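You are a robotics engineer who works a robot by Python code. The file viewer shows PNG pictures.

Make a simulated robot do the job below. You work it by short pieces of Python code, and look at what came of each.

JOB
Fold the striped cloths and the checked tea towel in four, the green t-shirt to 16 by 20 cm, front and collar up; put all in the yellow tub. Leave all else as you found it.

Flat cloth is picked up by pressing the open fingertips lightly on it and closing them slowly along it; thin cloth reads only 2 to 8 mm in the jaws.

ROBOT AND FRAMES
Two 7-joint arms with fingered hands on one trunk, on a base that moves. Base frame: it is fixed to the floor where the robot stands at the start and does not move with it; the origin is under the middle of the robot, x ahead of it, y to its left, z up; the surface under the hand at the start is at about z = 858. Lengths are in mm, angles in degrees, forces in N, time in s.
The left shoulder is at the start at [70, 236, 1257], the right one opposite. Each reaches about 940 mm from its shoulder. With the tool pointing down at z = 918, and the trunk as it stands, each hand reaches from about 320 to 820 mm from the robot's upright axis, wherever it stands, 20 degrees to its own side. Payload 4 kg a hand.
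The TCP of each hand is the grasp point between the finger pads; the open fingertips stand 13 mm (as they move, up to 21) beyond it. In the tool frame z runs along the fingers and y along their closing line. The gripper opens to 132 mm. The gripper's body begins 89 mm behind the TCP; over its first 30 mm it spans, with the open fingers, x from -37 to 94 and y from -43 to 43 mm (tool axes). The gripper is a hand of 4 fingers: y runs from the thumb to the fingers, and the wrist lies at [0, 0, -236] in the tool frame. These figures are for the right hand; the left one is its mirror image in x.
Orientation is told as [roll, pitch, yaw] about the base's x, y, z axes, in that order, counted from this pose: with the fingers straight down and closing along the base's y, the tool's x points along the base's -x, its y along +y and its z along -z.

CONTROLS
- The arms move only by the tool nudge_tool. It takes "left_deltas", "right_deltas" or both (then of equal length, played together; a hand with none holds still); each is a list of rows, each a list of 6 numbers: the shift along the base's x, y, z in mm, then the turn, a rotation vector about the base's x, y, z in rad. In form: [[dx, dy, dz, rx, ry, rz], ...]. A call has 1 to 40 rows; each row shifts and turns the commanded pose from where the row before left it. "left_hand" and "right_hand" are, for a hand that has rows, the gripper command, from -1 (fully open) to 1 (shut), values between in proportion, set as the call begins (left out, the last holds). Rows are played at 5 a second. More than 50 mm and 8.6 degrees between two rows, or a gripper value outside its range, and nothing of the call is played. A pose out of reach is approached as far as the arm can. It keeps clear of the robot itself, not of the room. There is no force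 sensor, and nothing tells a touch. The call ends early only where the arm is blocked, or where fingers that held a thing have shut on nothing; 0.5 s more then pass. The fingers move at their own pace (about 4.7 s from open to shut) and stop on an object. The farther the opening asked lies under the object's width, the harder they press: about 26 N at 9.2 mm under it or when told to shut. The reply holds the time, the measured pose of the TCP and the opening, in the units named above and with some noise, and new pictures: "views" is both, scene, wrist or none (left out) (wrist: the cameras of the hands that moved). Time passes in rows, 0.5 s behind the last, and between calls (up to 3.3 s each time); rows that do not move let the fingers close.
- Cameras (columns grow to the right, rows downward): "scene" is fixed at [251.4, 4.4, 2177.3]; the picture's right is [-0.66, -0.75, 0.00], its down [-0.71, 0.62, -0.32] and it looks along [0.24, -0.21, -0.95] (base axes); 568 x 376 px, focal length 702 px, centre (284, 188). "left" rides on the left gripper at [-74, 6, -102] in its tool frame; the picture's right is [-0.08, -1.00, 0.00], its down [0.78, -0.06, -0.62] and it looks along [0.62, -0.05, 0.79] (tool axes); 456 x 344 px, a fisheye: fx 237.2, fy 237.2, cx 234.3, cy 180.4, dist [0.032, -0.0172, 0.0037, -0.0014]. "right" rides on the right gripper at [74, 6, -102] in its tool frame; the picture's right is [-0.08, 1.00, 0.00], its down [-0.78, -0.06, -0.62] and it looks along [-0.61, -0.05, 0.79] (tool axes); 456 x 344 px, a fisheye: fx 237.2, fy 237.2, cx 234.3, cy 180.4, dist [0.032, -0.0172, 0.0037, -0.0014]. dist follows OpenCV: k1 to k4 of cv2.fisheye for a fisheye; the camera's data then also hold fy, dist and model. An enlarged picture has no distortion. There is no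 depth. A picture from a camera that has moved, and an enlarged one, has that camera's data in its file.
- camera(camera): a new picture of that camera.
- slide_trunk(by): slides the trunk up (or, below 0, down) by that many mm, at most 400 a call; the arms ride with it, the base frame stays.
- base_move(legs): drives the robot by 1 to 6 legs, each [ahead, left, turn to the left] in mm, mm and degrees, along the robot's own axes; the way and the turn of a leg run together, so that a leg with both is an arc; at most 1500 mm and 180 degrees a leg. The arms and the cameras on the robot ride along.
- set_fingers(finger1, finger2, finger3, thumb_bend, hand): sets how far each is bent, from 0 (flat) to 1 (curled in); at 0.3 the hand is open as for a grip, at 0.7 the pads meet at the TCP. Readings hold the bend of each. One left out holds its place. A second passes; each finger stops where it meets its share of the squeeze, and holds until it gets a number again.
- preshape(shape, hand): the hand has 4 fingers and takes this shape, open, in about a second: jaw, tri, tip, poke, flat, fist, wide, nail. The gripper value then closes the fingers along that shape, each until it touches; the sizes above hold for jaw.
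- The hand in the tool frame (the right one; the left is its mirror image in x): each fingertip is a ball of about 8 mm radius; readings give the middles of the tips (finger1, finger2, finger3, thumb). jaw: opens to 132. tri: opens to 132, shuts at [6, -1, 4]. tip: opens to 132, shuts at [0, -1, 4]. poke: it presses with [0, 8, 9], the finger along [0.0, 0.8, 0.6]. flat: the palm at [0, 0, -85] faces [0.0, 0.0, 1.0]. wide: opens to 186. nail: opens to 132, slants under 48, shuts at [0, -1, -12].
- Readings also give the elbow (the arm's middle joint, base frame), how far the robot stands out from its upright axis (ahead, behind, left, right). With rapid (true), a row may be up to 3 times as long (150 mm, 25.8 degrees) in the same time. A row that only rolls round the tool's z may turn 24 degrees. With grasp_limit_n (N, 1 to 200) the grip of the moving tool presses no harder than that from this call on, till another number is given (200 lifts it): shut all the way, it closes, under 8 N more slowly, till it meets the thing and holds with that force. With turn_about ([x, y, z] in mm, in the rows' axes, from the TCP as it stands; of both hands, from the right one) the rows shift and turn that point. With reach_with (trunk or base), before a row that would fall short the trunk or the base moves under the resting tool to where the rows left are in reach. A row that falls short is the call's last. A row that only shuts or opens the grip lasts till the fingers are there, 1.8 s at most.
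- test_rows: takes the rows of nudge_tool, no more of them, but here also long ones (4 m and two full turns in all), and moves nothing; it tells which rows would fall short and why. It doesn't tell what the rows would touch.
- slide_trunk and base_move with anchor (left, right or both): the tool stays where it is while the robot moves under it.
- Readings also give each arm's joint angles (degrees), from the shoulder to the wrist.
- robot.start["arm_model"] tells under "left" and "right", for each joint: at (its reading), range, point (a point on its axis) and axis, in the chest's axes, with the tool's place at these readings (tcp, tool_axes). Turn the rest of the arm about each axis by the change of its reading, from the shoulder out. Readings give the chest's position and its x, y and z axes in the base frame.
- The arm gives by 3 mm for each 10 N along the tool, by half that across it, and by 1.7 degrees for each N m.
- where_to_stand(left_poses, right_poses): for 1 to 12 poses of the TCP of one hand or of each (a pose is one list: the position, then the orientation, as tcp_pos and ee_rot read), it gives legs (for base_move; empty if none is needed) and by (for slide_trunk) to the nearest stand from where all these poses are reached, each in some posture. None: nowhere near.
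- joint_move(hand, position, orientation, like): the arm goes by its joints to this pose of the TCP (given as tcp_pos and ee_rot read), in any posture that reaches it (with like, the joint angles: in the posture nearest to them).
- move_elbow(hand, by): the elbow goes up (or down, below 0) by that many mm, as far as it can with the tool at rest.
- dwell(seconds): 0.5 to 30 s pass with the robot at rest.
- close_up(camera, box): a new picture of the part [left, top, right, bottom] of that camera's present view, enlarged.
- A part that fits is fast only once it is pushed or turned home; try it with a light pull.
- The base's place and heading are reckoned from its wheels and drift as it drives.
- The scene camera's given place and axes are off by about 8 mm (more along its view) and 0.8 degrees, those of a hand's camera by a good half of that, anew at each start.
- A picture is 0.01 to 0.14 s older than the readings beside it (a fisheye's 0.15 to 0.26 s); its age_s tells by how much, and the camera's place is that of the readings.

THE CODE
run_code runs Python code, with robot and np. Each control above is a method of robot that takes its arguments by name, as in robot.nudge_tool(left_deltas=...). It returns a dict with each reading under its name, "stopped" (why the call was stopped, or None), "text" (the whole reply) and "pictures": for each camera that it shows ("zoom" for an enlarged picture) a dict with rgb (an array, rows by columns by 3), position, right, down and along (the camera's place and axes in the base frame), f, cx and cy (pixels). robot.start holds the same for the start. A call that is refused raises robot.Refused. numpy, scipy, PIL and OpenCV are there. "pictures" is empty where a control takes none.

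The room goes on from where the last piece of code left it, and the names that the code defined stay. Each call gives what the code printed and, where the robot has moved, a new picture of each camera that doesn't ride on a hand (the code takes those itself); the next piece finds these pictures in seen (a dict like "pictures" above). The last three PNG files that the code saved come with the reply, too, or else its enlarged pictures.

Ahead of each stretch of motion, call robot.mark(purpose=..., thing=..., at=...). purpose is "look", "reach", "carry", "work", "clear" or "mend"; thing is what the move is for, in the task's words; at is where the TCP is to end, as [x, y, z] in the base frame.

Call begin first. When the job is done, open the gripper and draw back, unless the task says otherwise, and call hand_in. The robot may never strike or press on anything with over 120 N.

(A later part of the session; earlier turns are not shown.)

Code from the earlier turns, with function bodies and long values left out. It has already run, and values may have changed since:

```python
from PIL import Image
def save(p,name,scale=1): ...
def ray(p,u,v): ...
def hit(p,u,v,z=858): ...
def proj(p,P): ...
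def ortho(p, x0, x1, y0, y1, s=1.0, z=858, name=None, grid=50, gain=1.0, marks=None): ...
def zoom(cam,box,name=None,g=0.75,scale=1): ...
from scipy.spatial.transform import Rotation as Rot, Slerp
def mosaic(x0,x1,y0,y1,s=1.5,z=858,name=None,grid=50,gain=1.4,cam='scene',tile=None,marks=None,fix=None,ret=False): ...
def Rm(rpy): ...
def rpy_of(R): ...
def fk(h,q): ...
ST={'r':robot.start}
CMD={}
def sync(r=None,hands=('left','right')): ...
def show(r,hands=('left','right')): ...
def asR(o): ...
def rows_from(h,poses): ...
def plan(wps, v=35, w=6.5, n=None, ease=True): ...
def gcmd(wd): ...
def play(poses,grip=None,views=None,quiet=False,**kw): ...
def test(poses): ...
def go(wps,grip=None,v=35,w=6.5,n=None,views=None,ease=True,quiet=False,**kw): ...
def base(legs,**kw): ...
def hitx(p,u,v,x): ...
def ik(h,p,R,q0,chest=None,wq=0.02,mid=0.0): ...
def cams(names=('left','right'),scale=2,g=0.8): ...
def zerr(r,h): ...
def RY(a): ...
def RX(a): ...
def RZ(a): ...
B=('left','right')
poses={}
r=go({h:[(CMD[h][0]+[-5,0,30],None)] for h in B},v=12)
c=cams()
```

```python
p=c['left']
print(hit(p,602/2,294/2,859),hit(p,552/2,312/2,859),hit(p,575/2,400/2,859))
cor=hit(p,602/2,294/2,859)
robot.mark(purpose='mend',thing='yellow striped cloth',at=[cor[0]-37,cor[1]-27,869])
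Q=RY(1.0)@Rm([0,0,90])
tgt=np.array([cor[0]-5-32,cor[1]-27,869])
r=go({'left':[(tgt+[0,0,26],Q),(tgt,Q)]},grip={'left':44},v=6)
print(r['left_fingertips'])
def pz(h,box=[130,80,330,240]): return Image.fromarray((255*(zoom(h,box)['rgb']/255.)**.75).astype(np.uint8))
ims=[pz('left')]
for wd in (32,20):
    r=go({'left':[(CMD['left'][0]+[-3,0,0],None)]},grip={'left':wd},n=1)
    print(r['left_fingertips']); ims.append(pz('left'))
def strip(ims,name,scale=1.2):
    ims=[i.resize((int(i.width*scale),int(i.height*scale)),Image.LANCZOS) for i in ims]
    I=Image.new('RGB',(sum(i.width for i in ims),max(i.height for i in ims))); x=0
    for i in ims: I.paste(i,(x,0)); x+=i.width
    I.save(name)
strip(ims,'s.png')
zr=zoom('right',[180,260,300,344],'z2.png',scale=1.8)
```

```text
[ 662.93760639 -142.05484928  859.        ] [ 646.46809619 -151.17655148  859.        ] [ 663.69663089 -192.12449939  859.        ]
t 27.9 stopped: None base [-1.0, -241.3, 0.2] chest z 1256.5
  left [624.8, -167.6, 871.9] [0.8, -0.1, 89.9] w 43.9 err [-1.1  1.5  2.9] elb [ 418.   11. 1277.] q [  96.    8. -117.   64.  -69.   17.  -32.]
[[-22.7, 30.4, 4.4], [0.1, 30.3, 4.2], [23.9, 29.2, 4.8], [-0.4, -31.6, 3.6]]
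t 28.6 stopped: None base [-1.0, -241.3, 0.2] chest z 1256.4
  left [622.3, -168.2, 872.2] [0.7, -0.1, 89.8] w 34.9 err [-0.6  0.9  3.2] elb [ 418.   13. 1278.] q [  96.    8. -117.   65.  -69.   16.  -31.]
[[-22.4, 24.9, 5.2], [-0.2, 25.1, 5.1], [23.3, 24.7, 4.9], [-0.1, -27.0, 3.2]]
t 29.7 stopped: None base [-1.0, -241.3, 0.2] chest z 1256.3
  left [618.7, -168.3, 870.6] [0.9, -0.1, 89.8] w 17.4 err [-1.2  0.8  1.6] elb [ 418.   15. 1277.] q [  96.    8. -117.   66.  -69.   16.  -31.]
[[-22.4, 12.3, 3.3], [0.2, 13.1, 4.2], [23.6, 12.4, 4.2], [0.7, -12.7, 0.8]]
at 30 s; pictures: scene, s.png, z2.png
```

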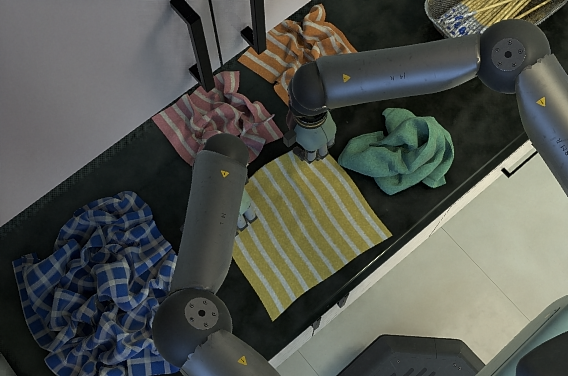

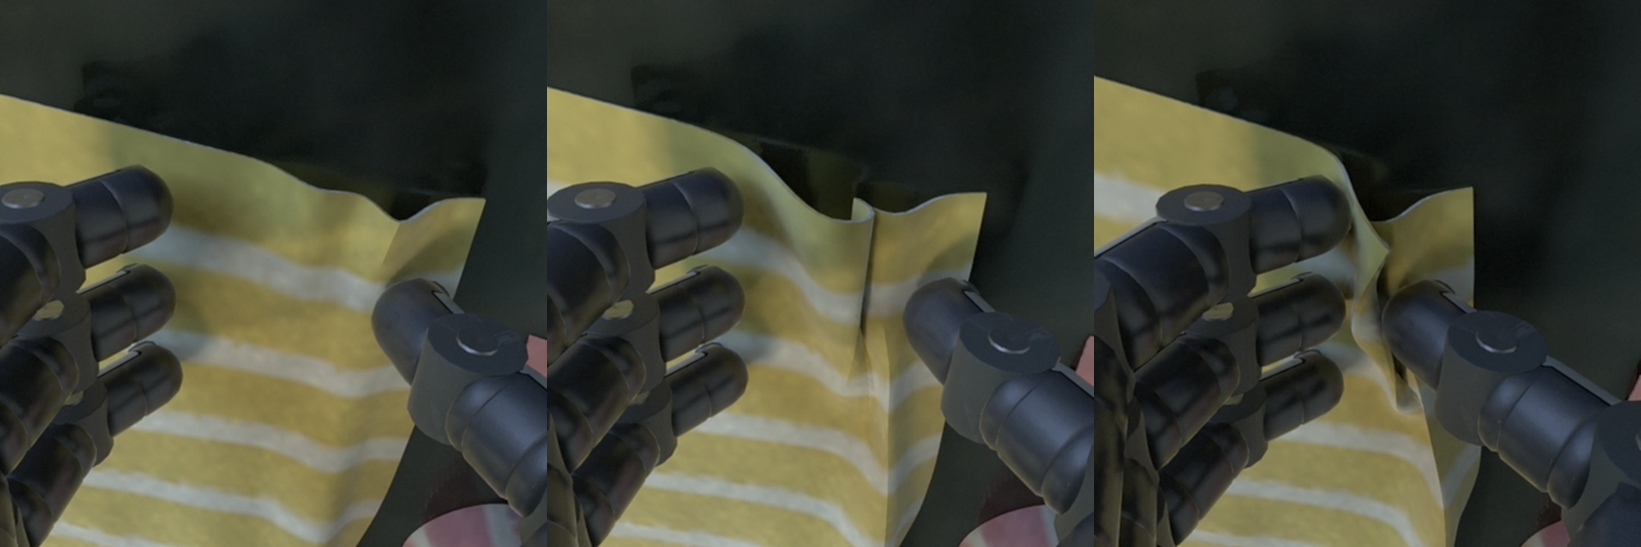

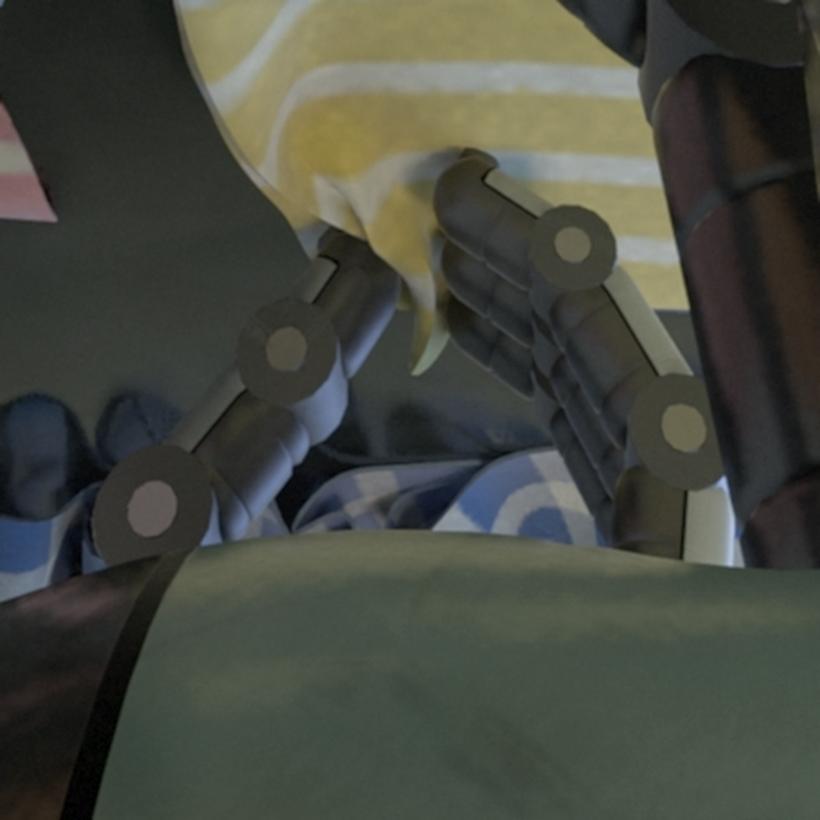

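```python
r=go({'left':[(CMD['left'][0]+[-2,0,0],None)]},grip={'left':0},n=3)
print(r['left_fingertips'])
robot.mark(purpose='work',thing='yellow striped cloth',at=[600,-143,930])
r=go({'left':[([600,-143,930],None)],'right':[([600,-364,937],None)]},v=14)
c=cams()
zl=zoom('left',[150,220,300,344],'z1.png',scale=1.8); zr=zoom('right',[160,220,310,344],'z2.png',scale=1.8)
```

```text
t 31.1 stopped: None base [-1.0, -241.3, 0.2] chest z 1256.4
  left [617.1, -167.9, 871.3] [0.9, -0.1, 89.9] w 5.5 err [-0.8  1.2  2.3] elb [ 418.   17. 1278.] q [  96.    9. -117.   67.  -69.   16.  -30.]
[[-23.4, -1.9, -0.4], [0.1, 11.9, 5.2], [22.7, -1.1, 0.9], [0.2, -3.2, -0.2]]
t 33.2 stopped: None base [-1.0, -241.3, 0.2] chest z 1256.4
  left [598.3, -143.4, 930.7] [0.8, 0.0, 89.6] w 0.0 err [-1.7 -0.4  0.7] elb [ 407.   60. 1316.] q [ 102.   16. -113.   78.  -73.   16.  -28.]
  right [600.1, -361.3, 937.6] [1.0, -0.2, 90.1] w 0.0 err [0.1 2.7 0.6] elb [ 399. -550. 1345.] q [ 108.   16. -122.   81.  -66.   22.  -26.]
at 33 s; pictures: scene, c.png, z1.png, z2.png
```

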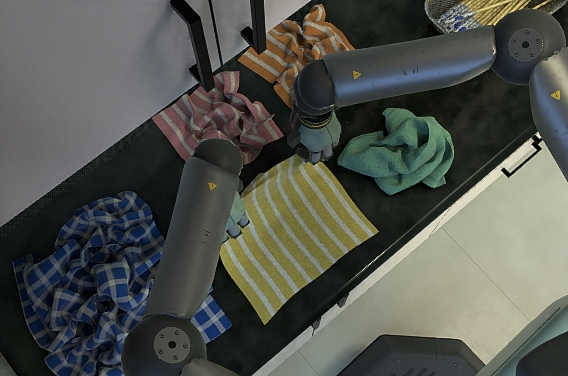

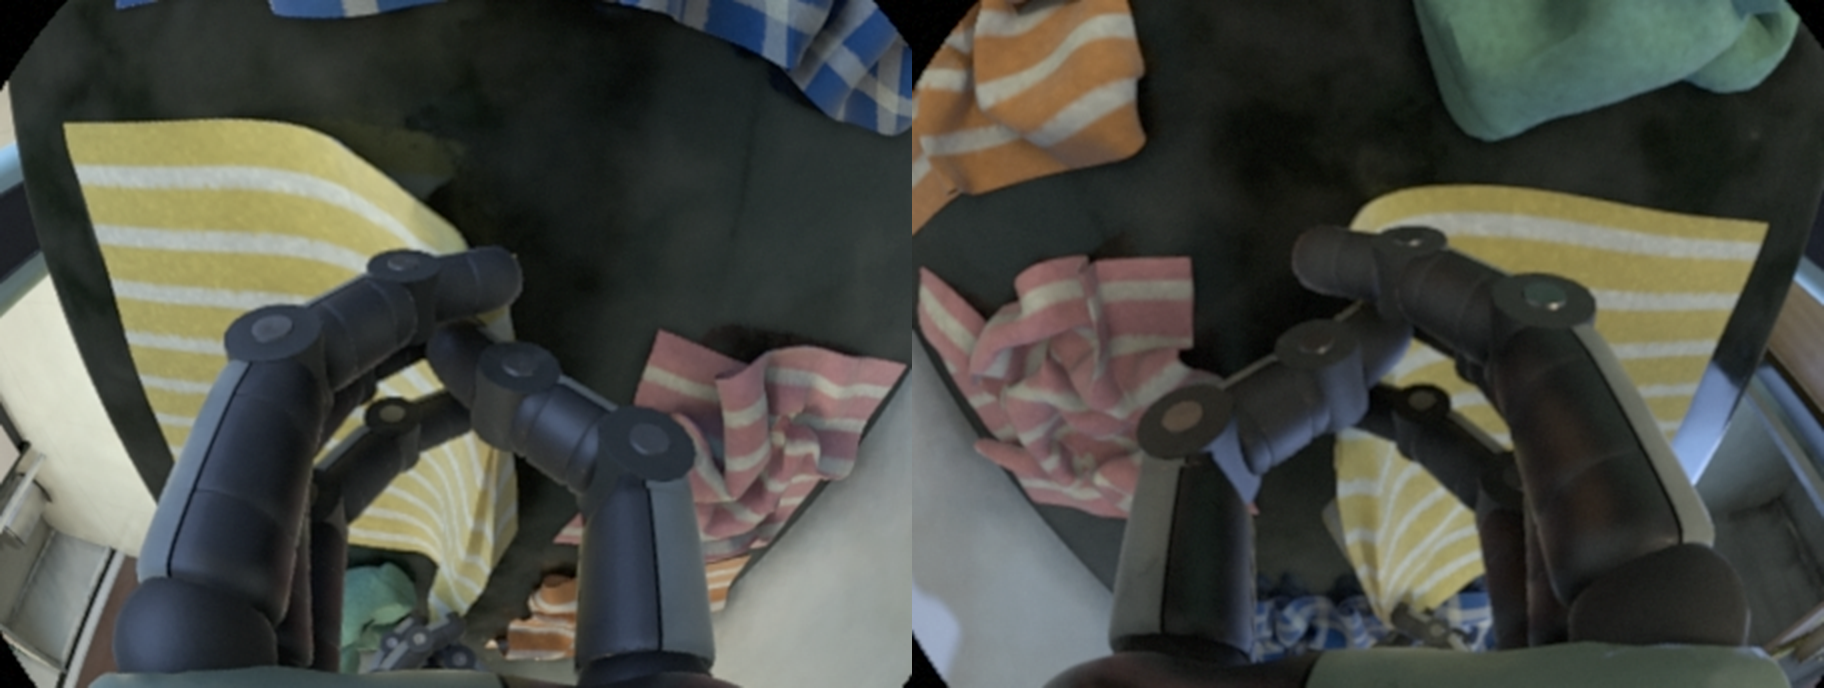

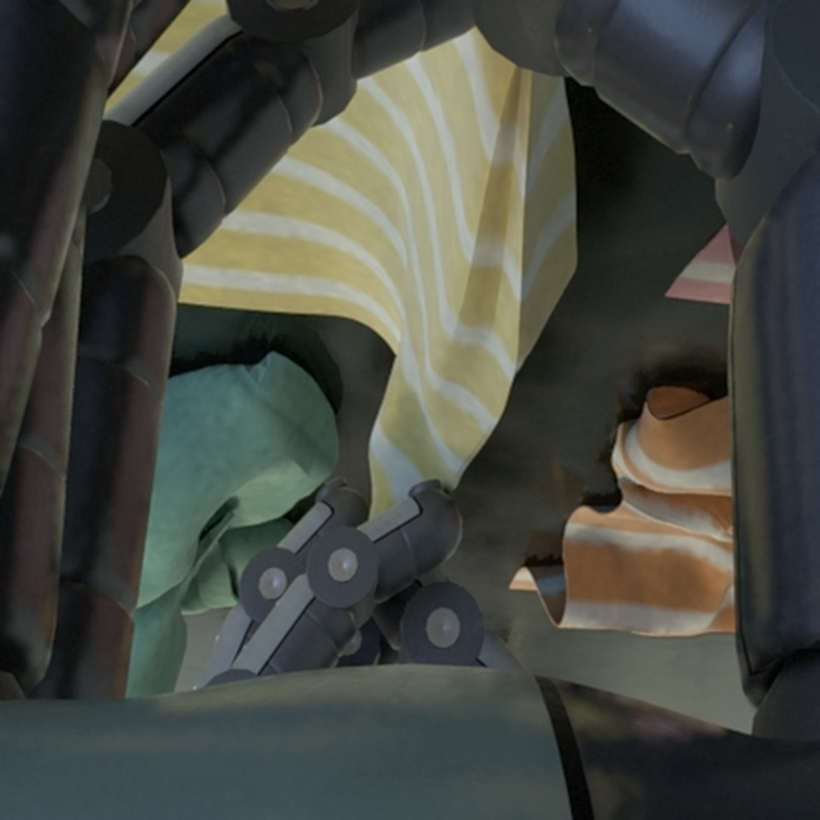

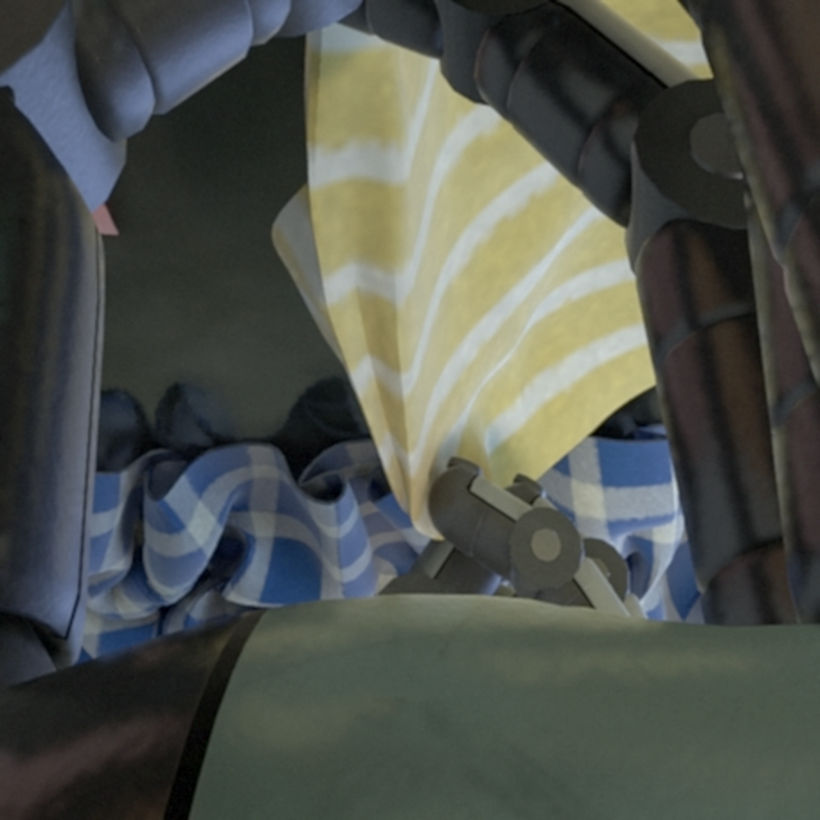

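```python
print('near corners',hit(c['left'],64/2,123/2,859),hit(c['right'],(1768-912)/2,224/2,866))
ZT={'left':858.5,'right':865.5}   # surface height as each arm reckons it
def QT(tilt,yaw=90): return RY(-tilt)@Rm([0,0,yaw])
ys={'left':-146,'right':-359}
robot.mark(purpose='work',thing='yellow striped cloth',at=[490,-146,950])
r=go({h:[([570,ys[h],ZT[h]+105],QT(5)),([535,ys[h],ZT[h]+125],QT(15)),([490,ys[h],ZT[h]+95],QT(27))] for h in B},v=14)
c=cams()
mosaic(340,720,-480,-40,2,name='m.png')
```

```text
near corners [414.28307951 -86.1891604  859.        ] [ 410.92489923 -366.17381821  866.        ]
t 36.2 stopped: None base [-1.0, -241.3, 0.2] chest z 1256.3
  left [487.9, -144.7, 954.5] [-26.8, 0.1, 90.0] w 0.0 err [-2.1  1.3  1. ] elb [ 384.  108. 1356.] q [ 110.   24. -115.  129.  -72.  -22.   13.]
  right [489.8, -358.3, 961.0] [-26.8, 0.0, 90.1] w 0.0 err [-0.2  0.7  0.5] elb [ 371. -606. 1376.] q [ 114.   26. -119.  130.  -68.  -21.   11.]
at 36 s; pictures: scene, c.png, m.png
```

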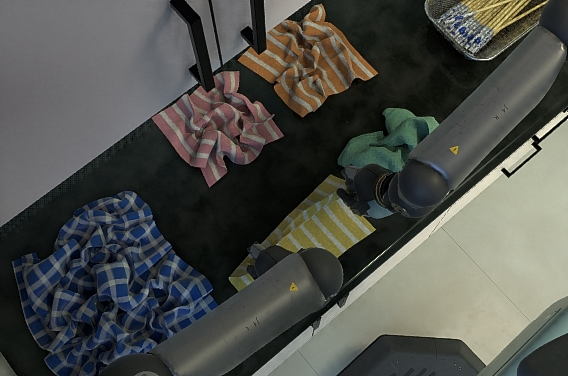

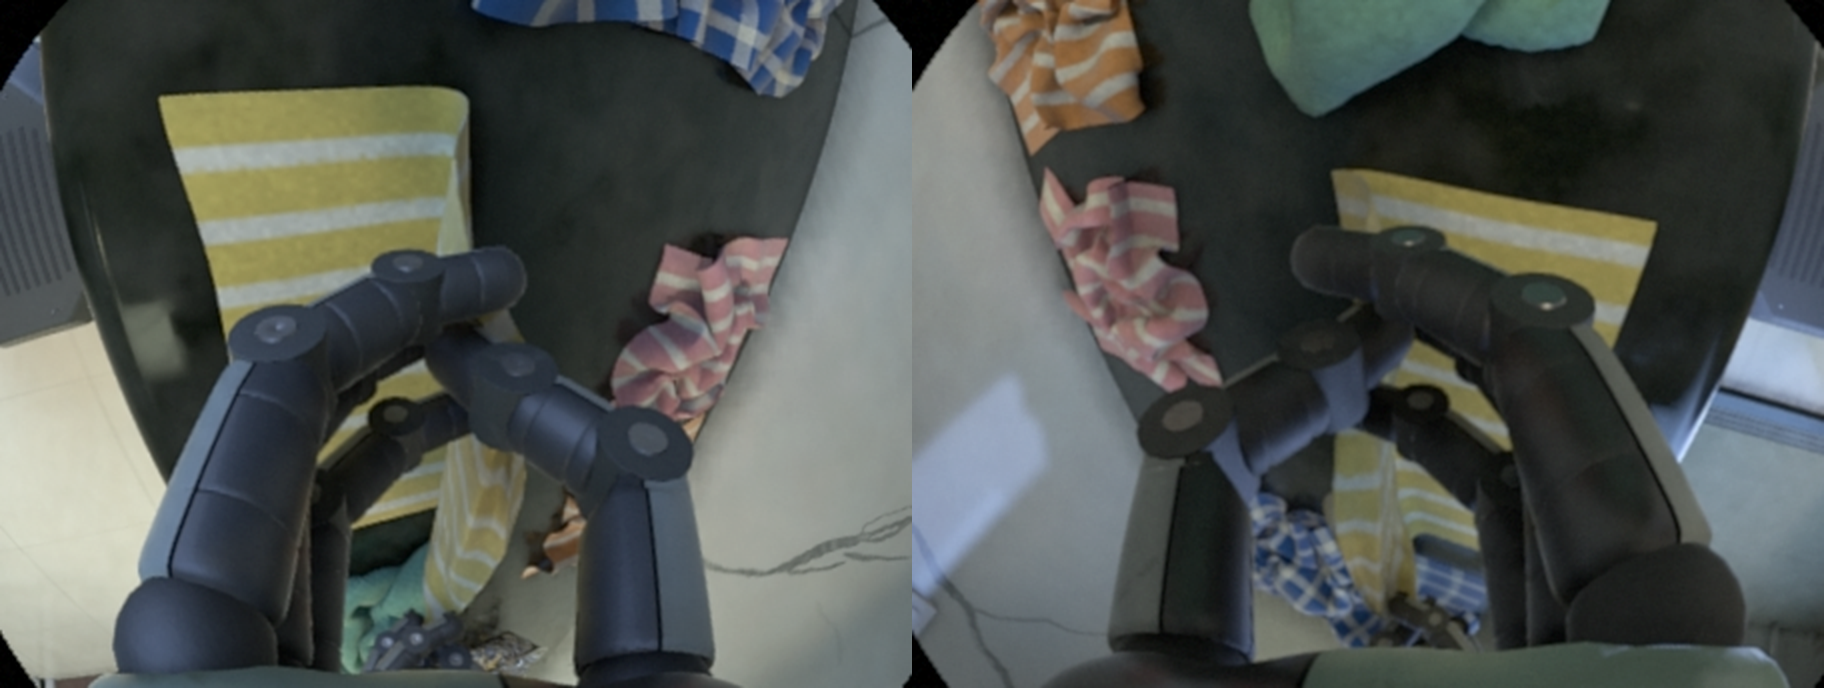

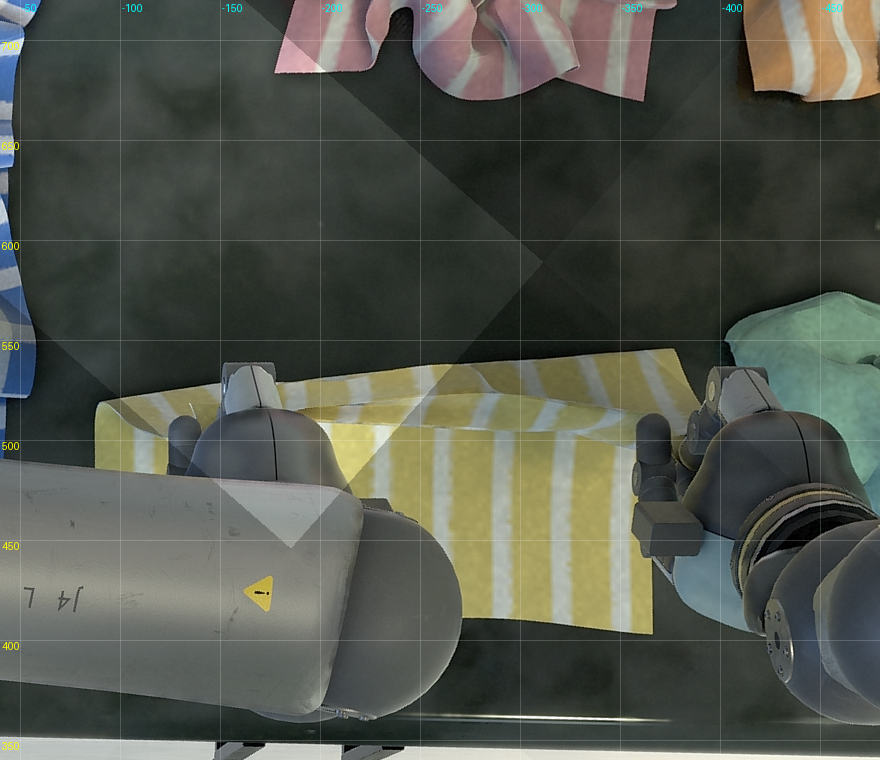

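```python
robot.mark(purpose='work',thing='yellow striped cloth',at=[468,-121,884])
r=go({'left':[([476,-124,ZT['left']+60],None),([468,-121,ZT['left']+26],None)],'right':[([462,-337,ZT['right']+60],None),([448,-333,ZT['right']+26],None)]},v=12)
c=cams()
zl=zoom('left',[150,220,300,344],'z1.png',scale=1.8); zr=zoom('right',[160,220,310,344],'z2.png',scale=1.8)
```

```text
t 38.8 stopped: None base [-1.0, -241.3, 0.2] chest z 1256.4
  left [465.6, -119.2, 885.6] [-27.0, -0.2, 90.0] w 0.0 err [-2.4  1.8  1.1] elb [ 392.  117. 1308.] q [ 102.   25. -122.  130.  -68.  -35.   12.]
  right [447.7, -332.3, 891.9] [-26.8, 0.1, 90.1] w 0.0 err [-0.3  0.7  0.4] elb [ 403. -548. 1331.] q [ 105.   16. -123.  131.  -68.  -32.   22.]
at 39 s; pictures: scene, c.png, z1.png, z2.png
```

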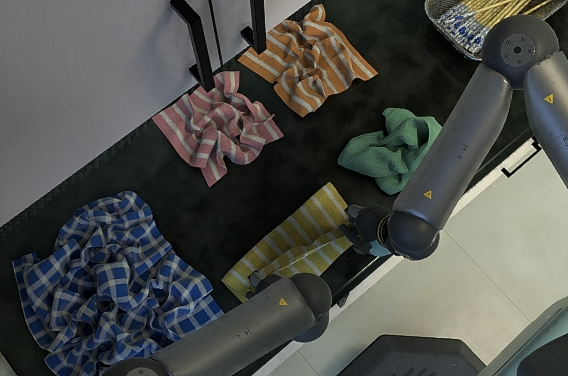

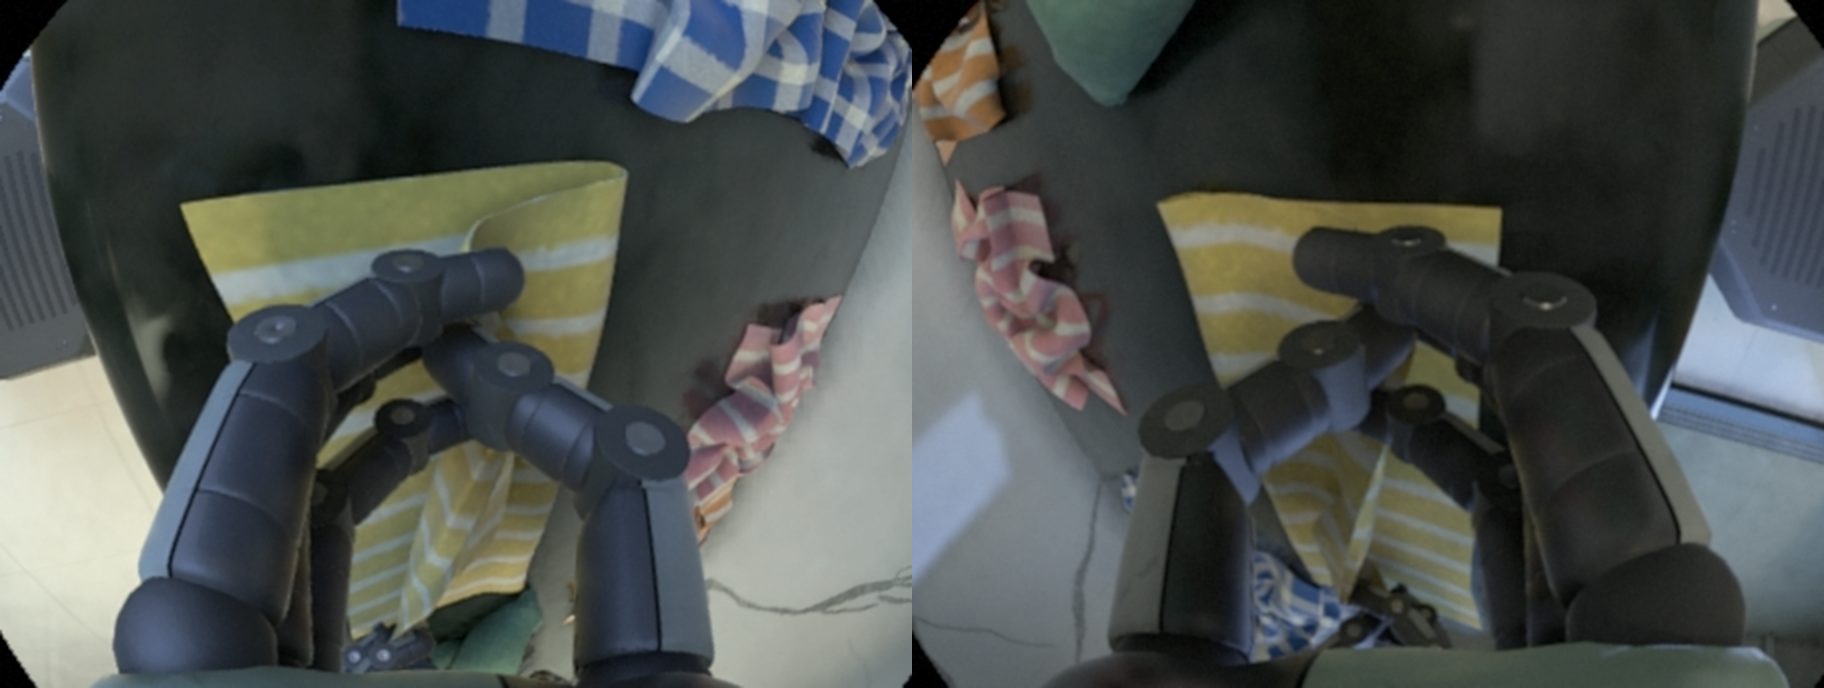

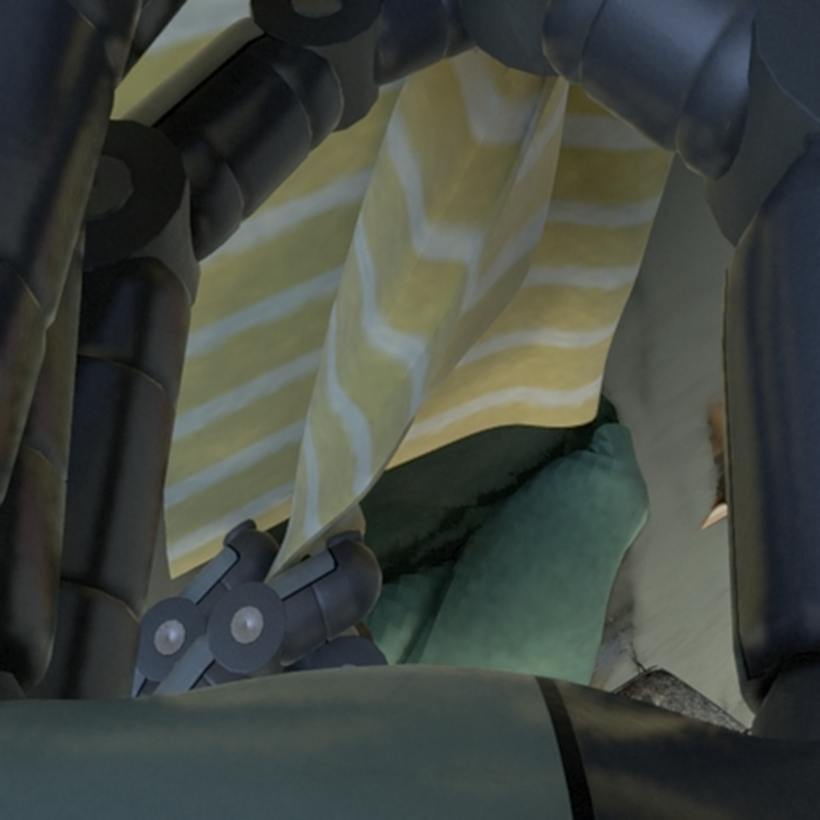

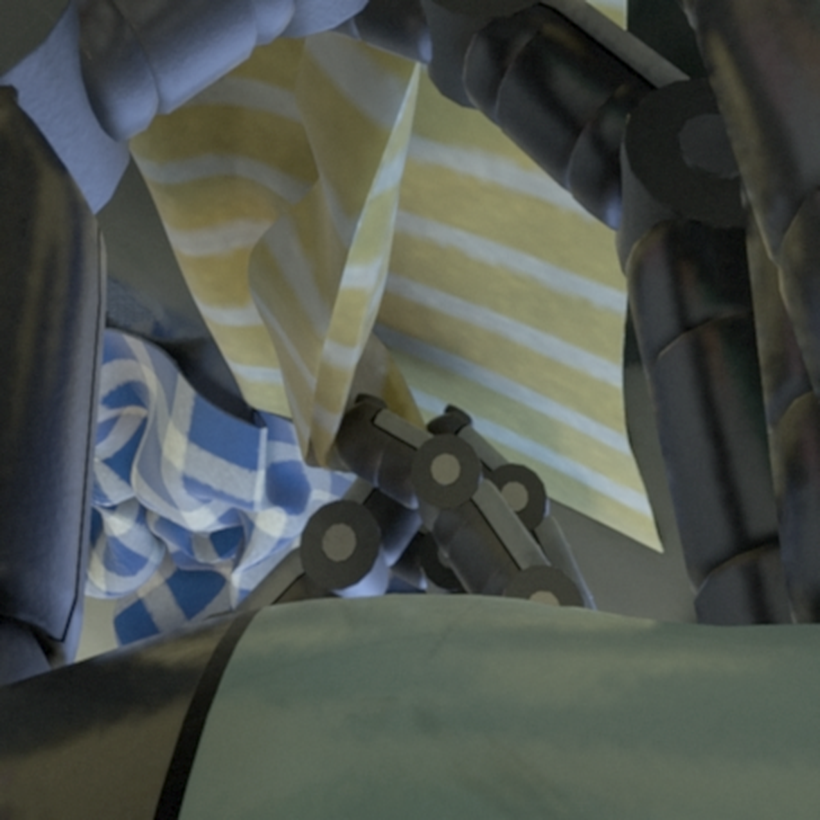

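```python
def H2(h,u,v,dz=0.5,cc=None):
    cc=cc or c
    return np.round(hit(cc[h],(u-(912 if h=='right' else 0))/2,v/2,ZT[h]+dz),1)
print(H2('left',181,204),H2('left',626,172,5),H2('right',1501,209),H2('right',1158,204,5))
mosaic(340,620,-440,-40,3,name='m.png',grid=20)
```

```text
[400.5 -78.9 859. ] [531.3 -80.5 863.5] [ 423.4 -363.6  866. ] [ 554.4 -358.5  870.5]
at 39 s; pictures: m.png
```

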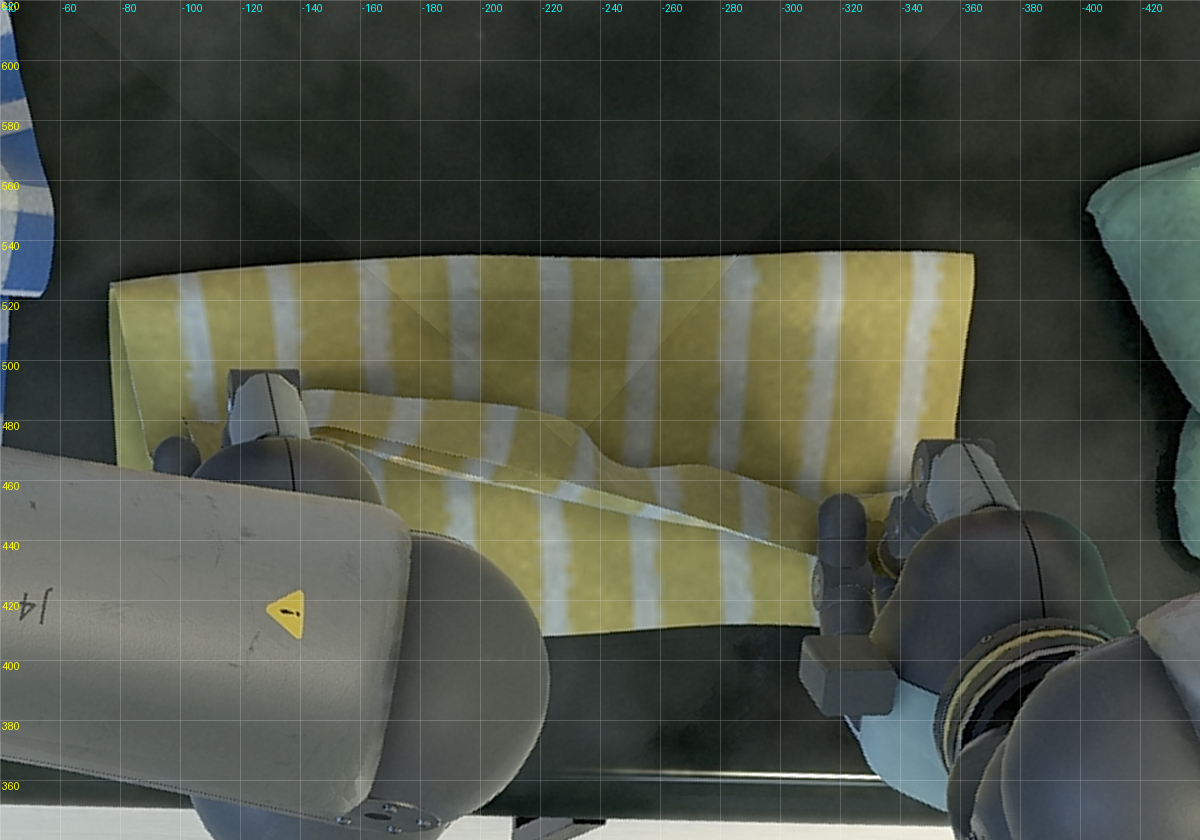

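```python
robot.mark(purpose='clear',thing='yellow striped cloth',at=[415,-121,935])
r=go({h:[(CMD[h][0]+[6,0,2],None)] for h in B},grip={'left':36,'right':36},n=3)
c=cams(); Image.open('c.png').save('c0.png')
r=go({h:[(CMD[h][0]+[-30,0,3],QT(22)),([CMD[h][0][0]-60,CMD[h][0][1],ZT[h]+75],QT(10))] for h in B},v=14)
c=cams()
mosaic(340,620,-440,-40,3,name='m.png',grid=20)
```

```text
t 39.9 stopped: None base [-1.0, -241.3, 0.2] chest z 1256.3
  left [472.2, -119.2, 887.3] [-27.0, -0.2, 90.0] w 37.2 err [-1.8  1.8  0.8] elb [ 391.  120. 1309.] q [ 102.   26. -122.  129.  -67.  -34.   10.]
  right [453.3, -332.5, 894.0] [-26.8, 0.1, 90.1] w 37.4 err [-0.7  0.5  0.5] elb [ 402. -552. 1332.] q [ 106.   17. -123.  130.  -68.  -31.   20.]
t 42.1 stopped: None base [-1.0, -241.3, 0.2] chest z 1257.2
  left [412.2, -119.5, 934.5] [-10.2, 0.0, 89.9] w 36.5 err [-1.8  1.5  1. ] elb [ 373.  141. 1350.] q [ 109.   30. -114.  133.  -70.   -8.   10.]
  right [393.6, -333.1, 941.2] [-9.8, -0.1, 90.0] w 37.2 err [-0.4 -0.1  0.7] elb [ 381. -585. 1371.] q [ 112.   23. -115.  134.  -68.   -5.   18.]
at 42 s; pictures: scene, c0.png, c.png, m.png
```

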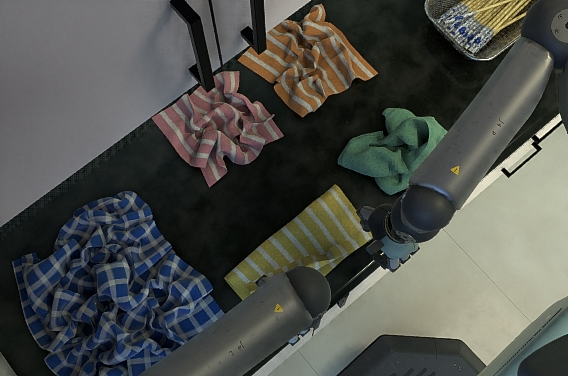

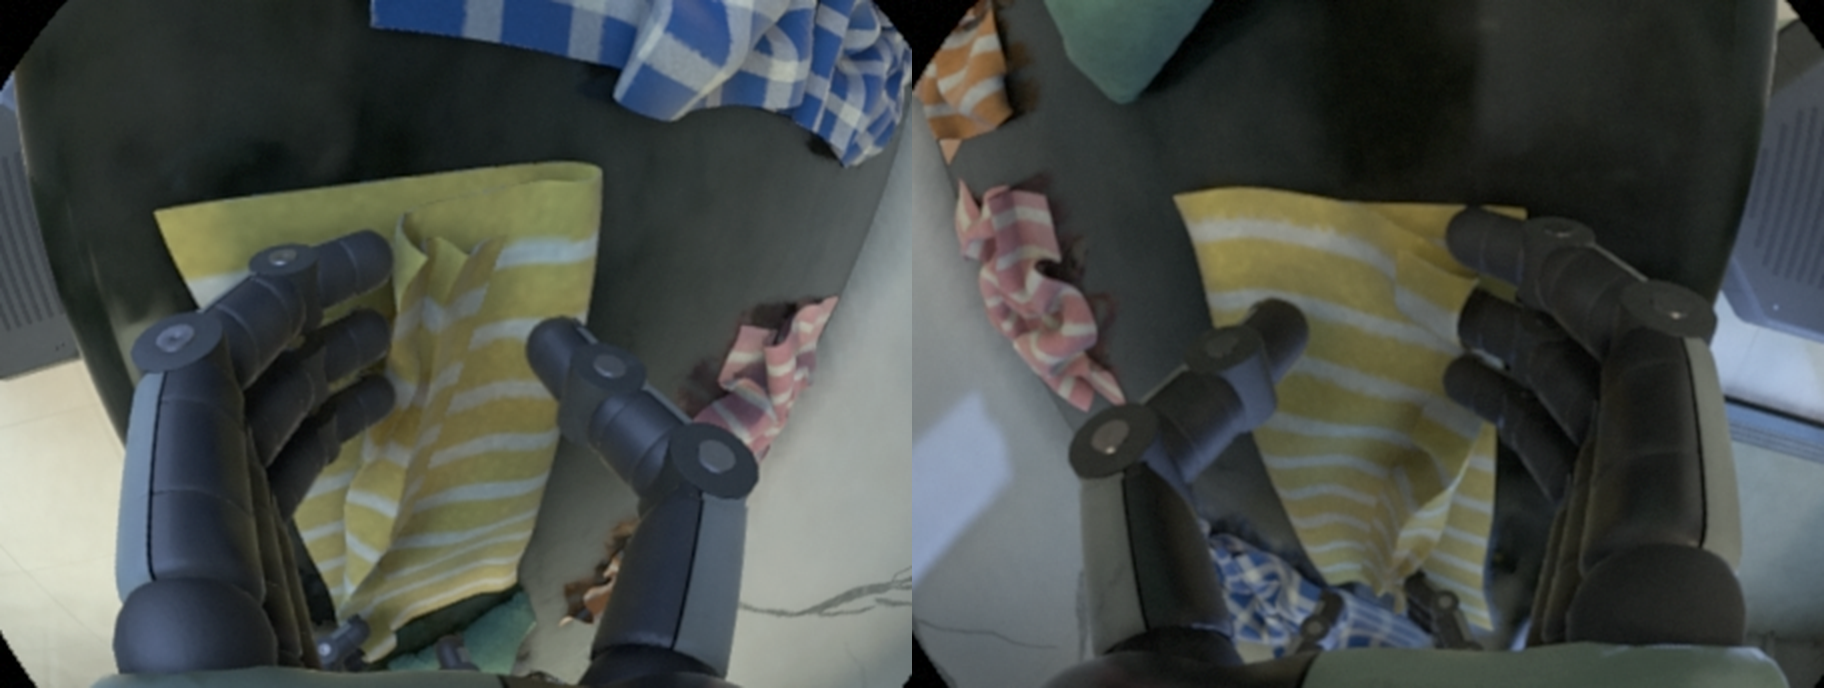

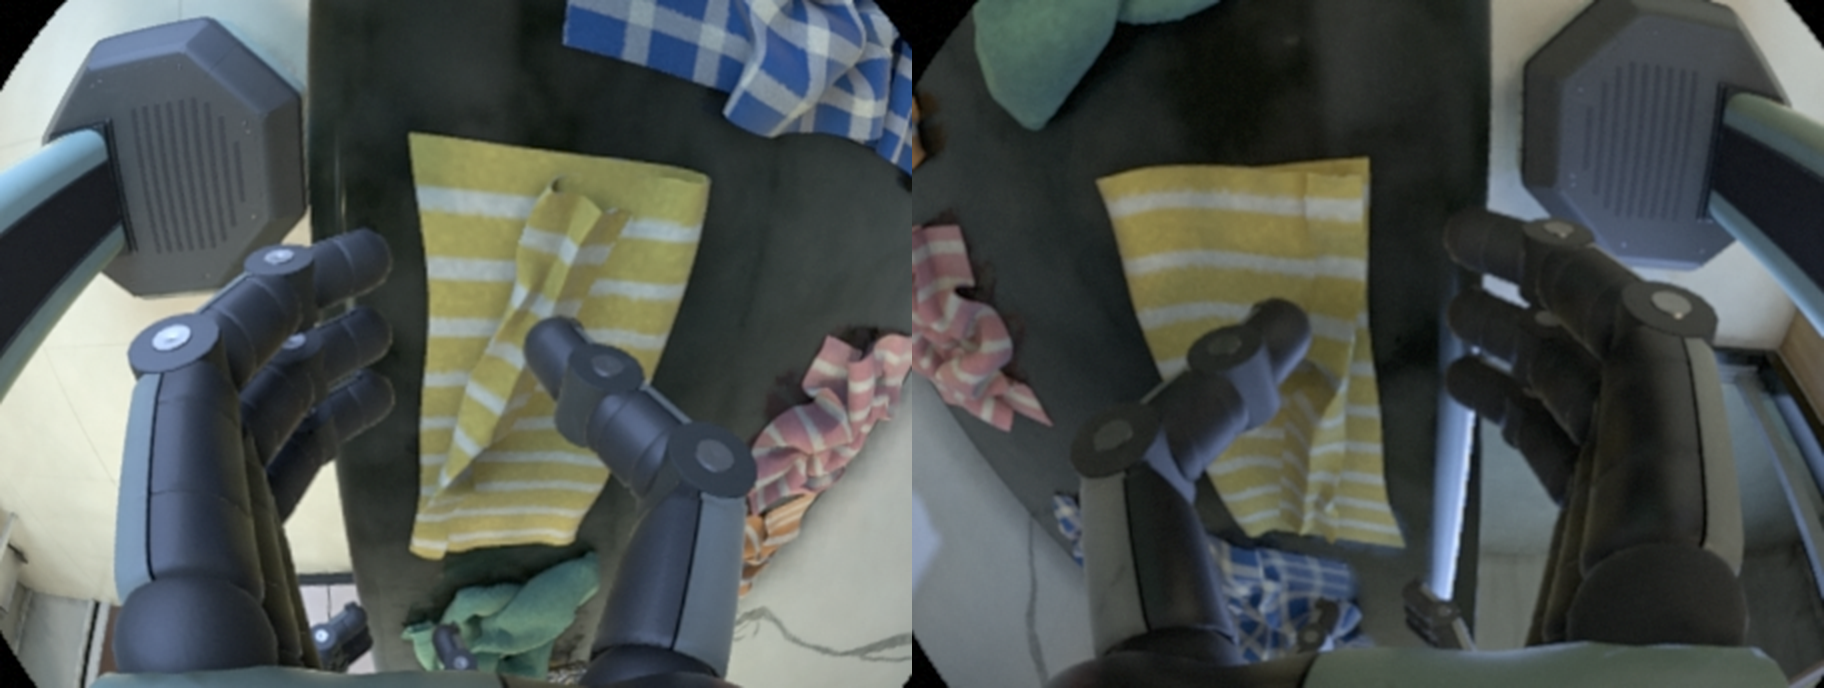

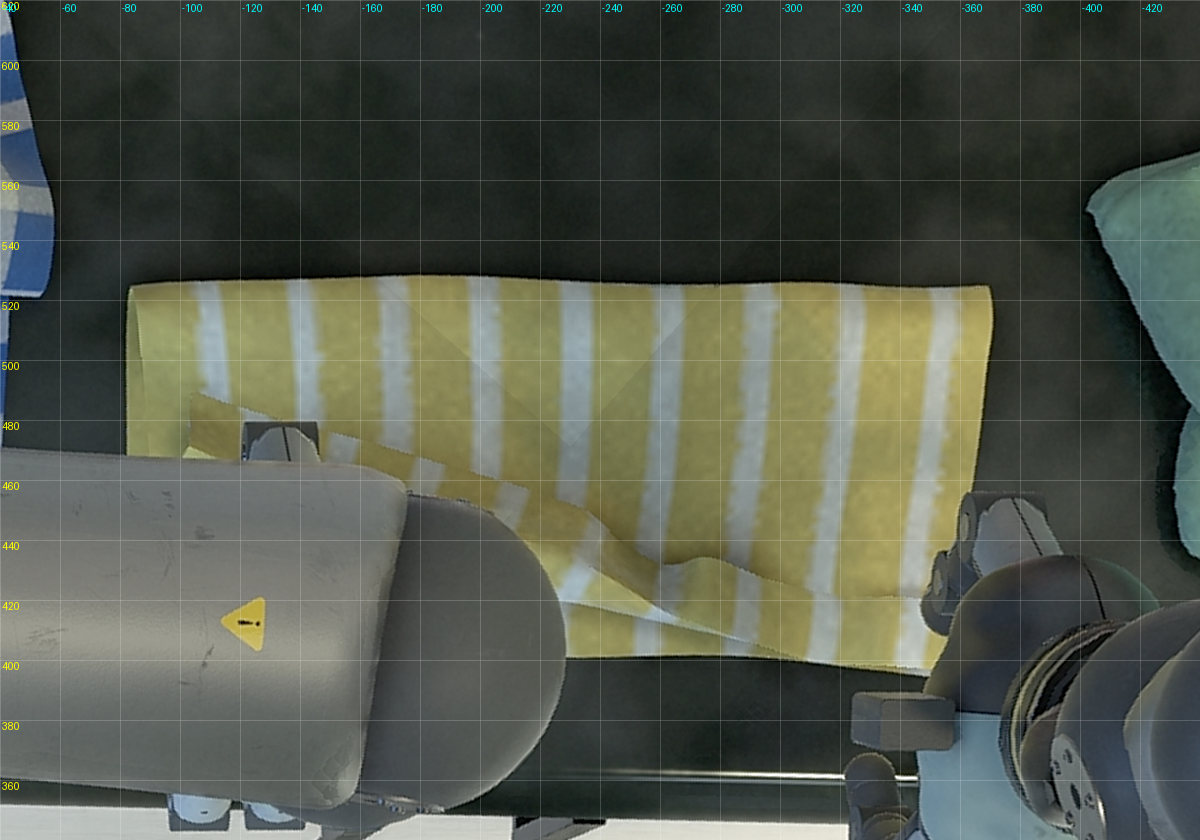

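```python
zl=zoom('left',[195,55,365,215],'z1.png',scale=2)
zr=zoom('right',[190,215,270,290],'z2.png',scale=2)
ortho(zl,380,560,-260,-60,4.5,z=ZT['left']+3,name='o1.png',grid=20,gain=1.3)
```

```text
at 42 s; pictures: z1.png, z2.png, o1.png
```

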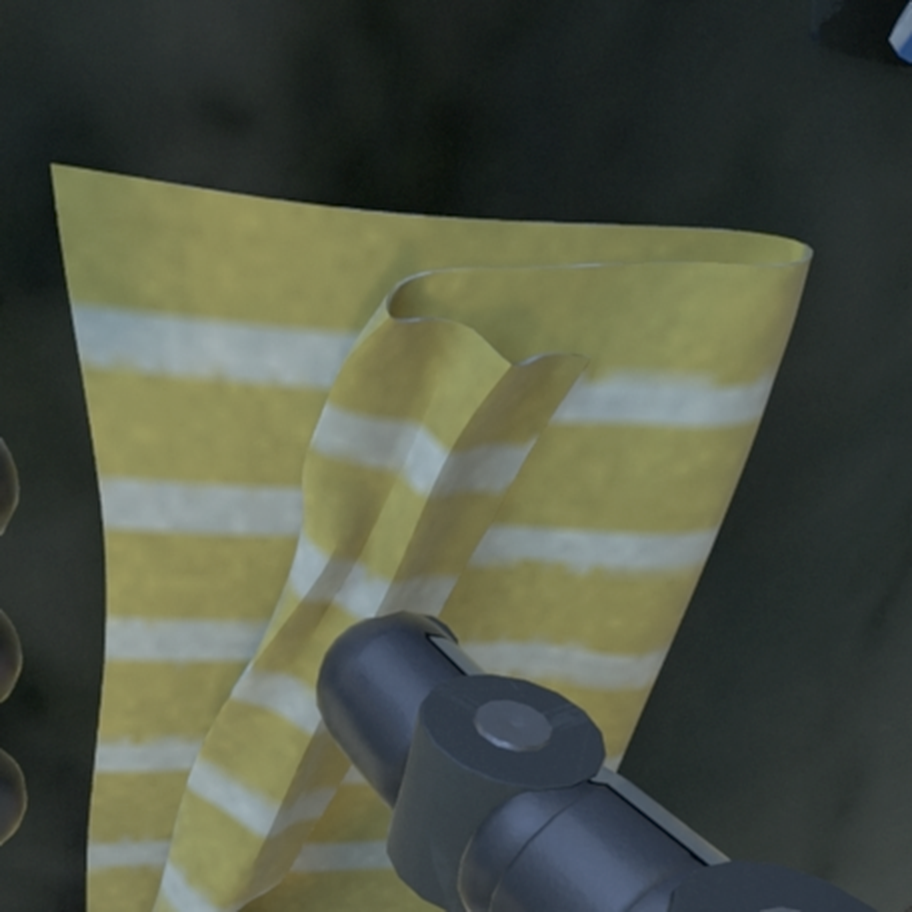

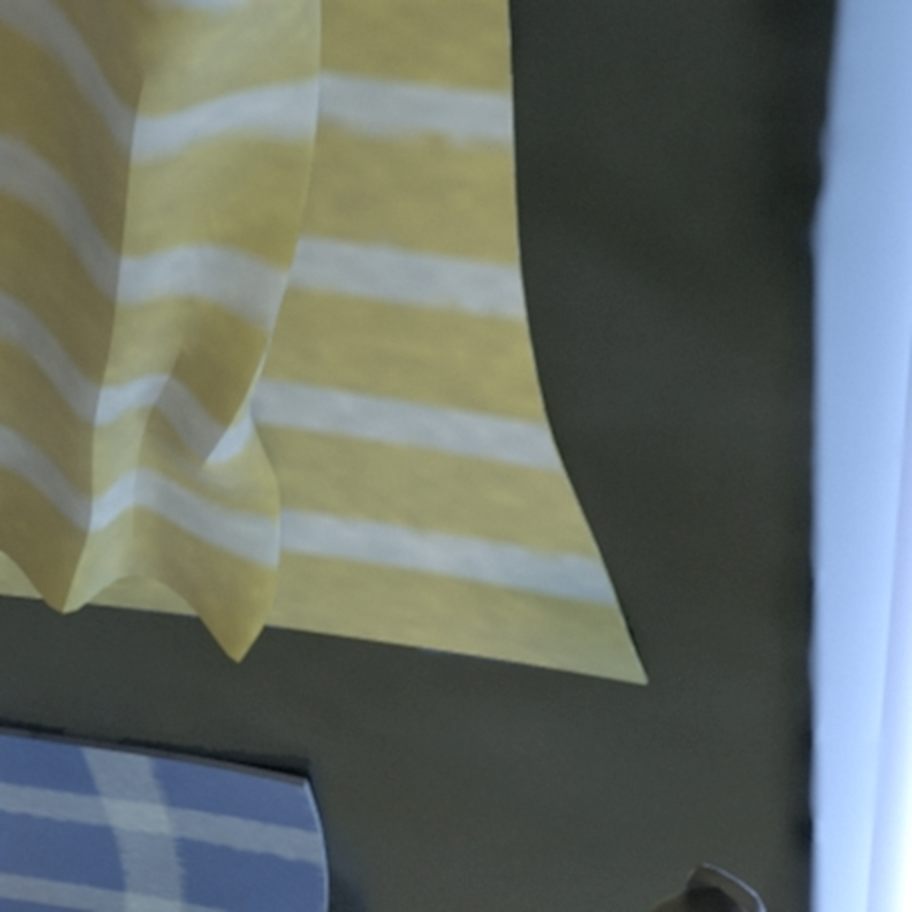

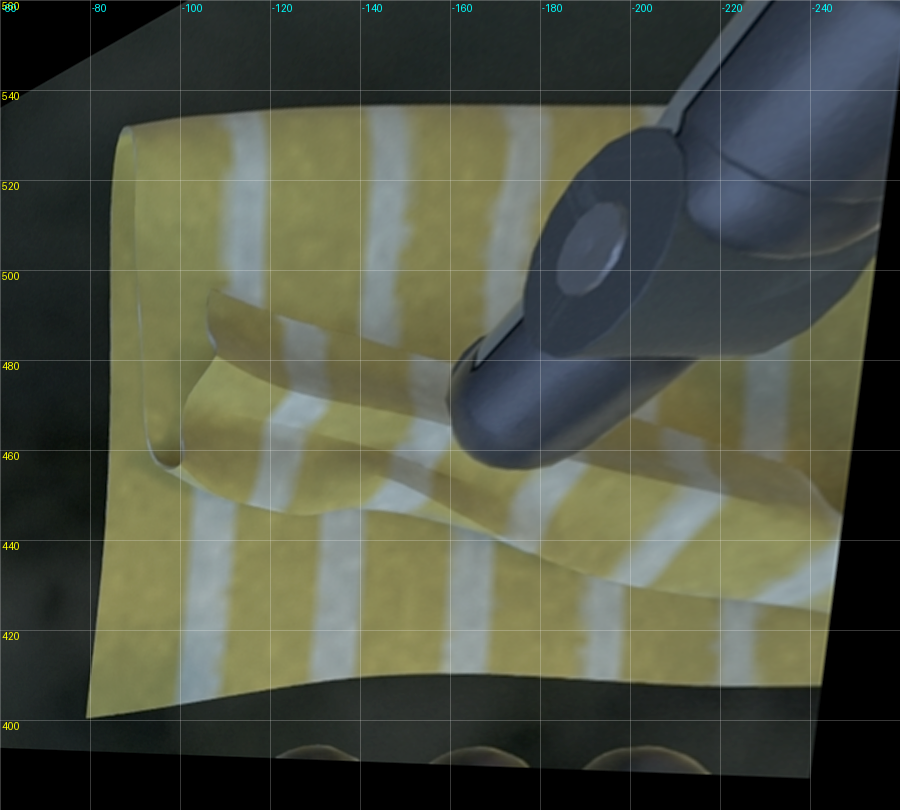

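```python
robot.mark(purpose='mend',thing='yellow striped cloth',at=[476,-126,875])
Q=Rm([0,0,78])
r=go({'left':[([468,-125,905],Q),([476,-126,875],Q)]},grip={'left':28},v=14)
ims=[pz('left')]
r=go({'left':[([474,-126,875],None)]},grip={'left':0},n=4)
print(r['left_fingertips']); ims.append(pz('left'))
r=go({'left':[([462,-123,900],QT(10,82))]},v=10)
ims.append(pz('left')); strip(ims,'s.png')
zr=zoom('right',[170,200,290,310],'z2.png',scale=2)
```

```text
t 44.1 stopped: None base [-1.0, -241.3, 0.2] chest z 1255.3
  left [474.0, -124.2, 876.2] [0.1, -0.2, 77.9] w 27.7 err [-2.   1.8  1.2] elb [ 391.  118. 1313.] q [ 103.   26. -119.  109.  -64.    3.  -20.]
t 47.1 stopped: None base [-1.0, -241.3, 0.2] chest z 1255.3
  left [472.1, -124.6, 876.2] [0.0, -0.2, 77.9] w 0.0 err [-1.9  1.4  1.2] elb [ 391.  119. 1313.] q [ 103.   26. -119.  110.  -64.    3.  -20.]
[[-23.4, -8.1, -0.7], [-0.1, 12.4, 7.8], [23.3, -8.5, -0.5], [1.1, 4.4, 0.0]]
t 48.6 stopped: None base [-1.0, -241.3, 0.2] chest z 1255.3
  left [460.0, -121.6, 901.4] [-9.7, -1.3, 81.9] w 0.0 err [-2.   1.4  1.4] elb [ 381.  134. 1328.] q [ 106.   28. -118.  122.  -66.   -8.   -8.]
at 49 s; pictures: scene, s.png, z2.png
```

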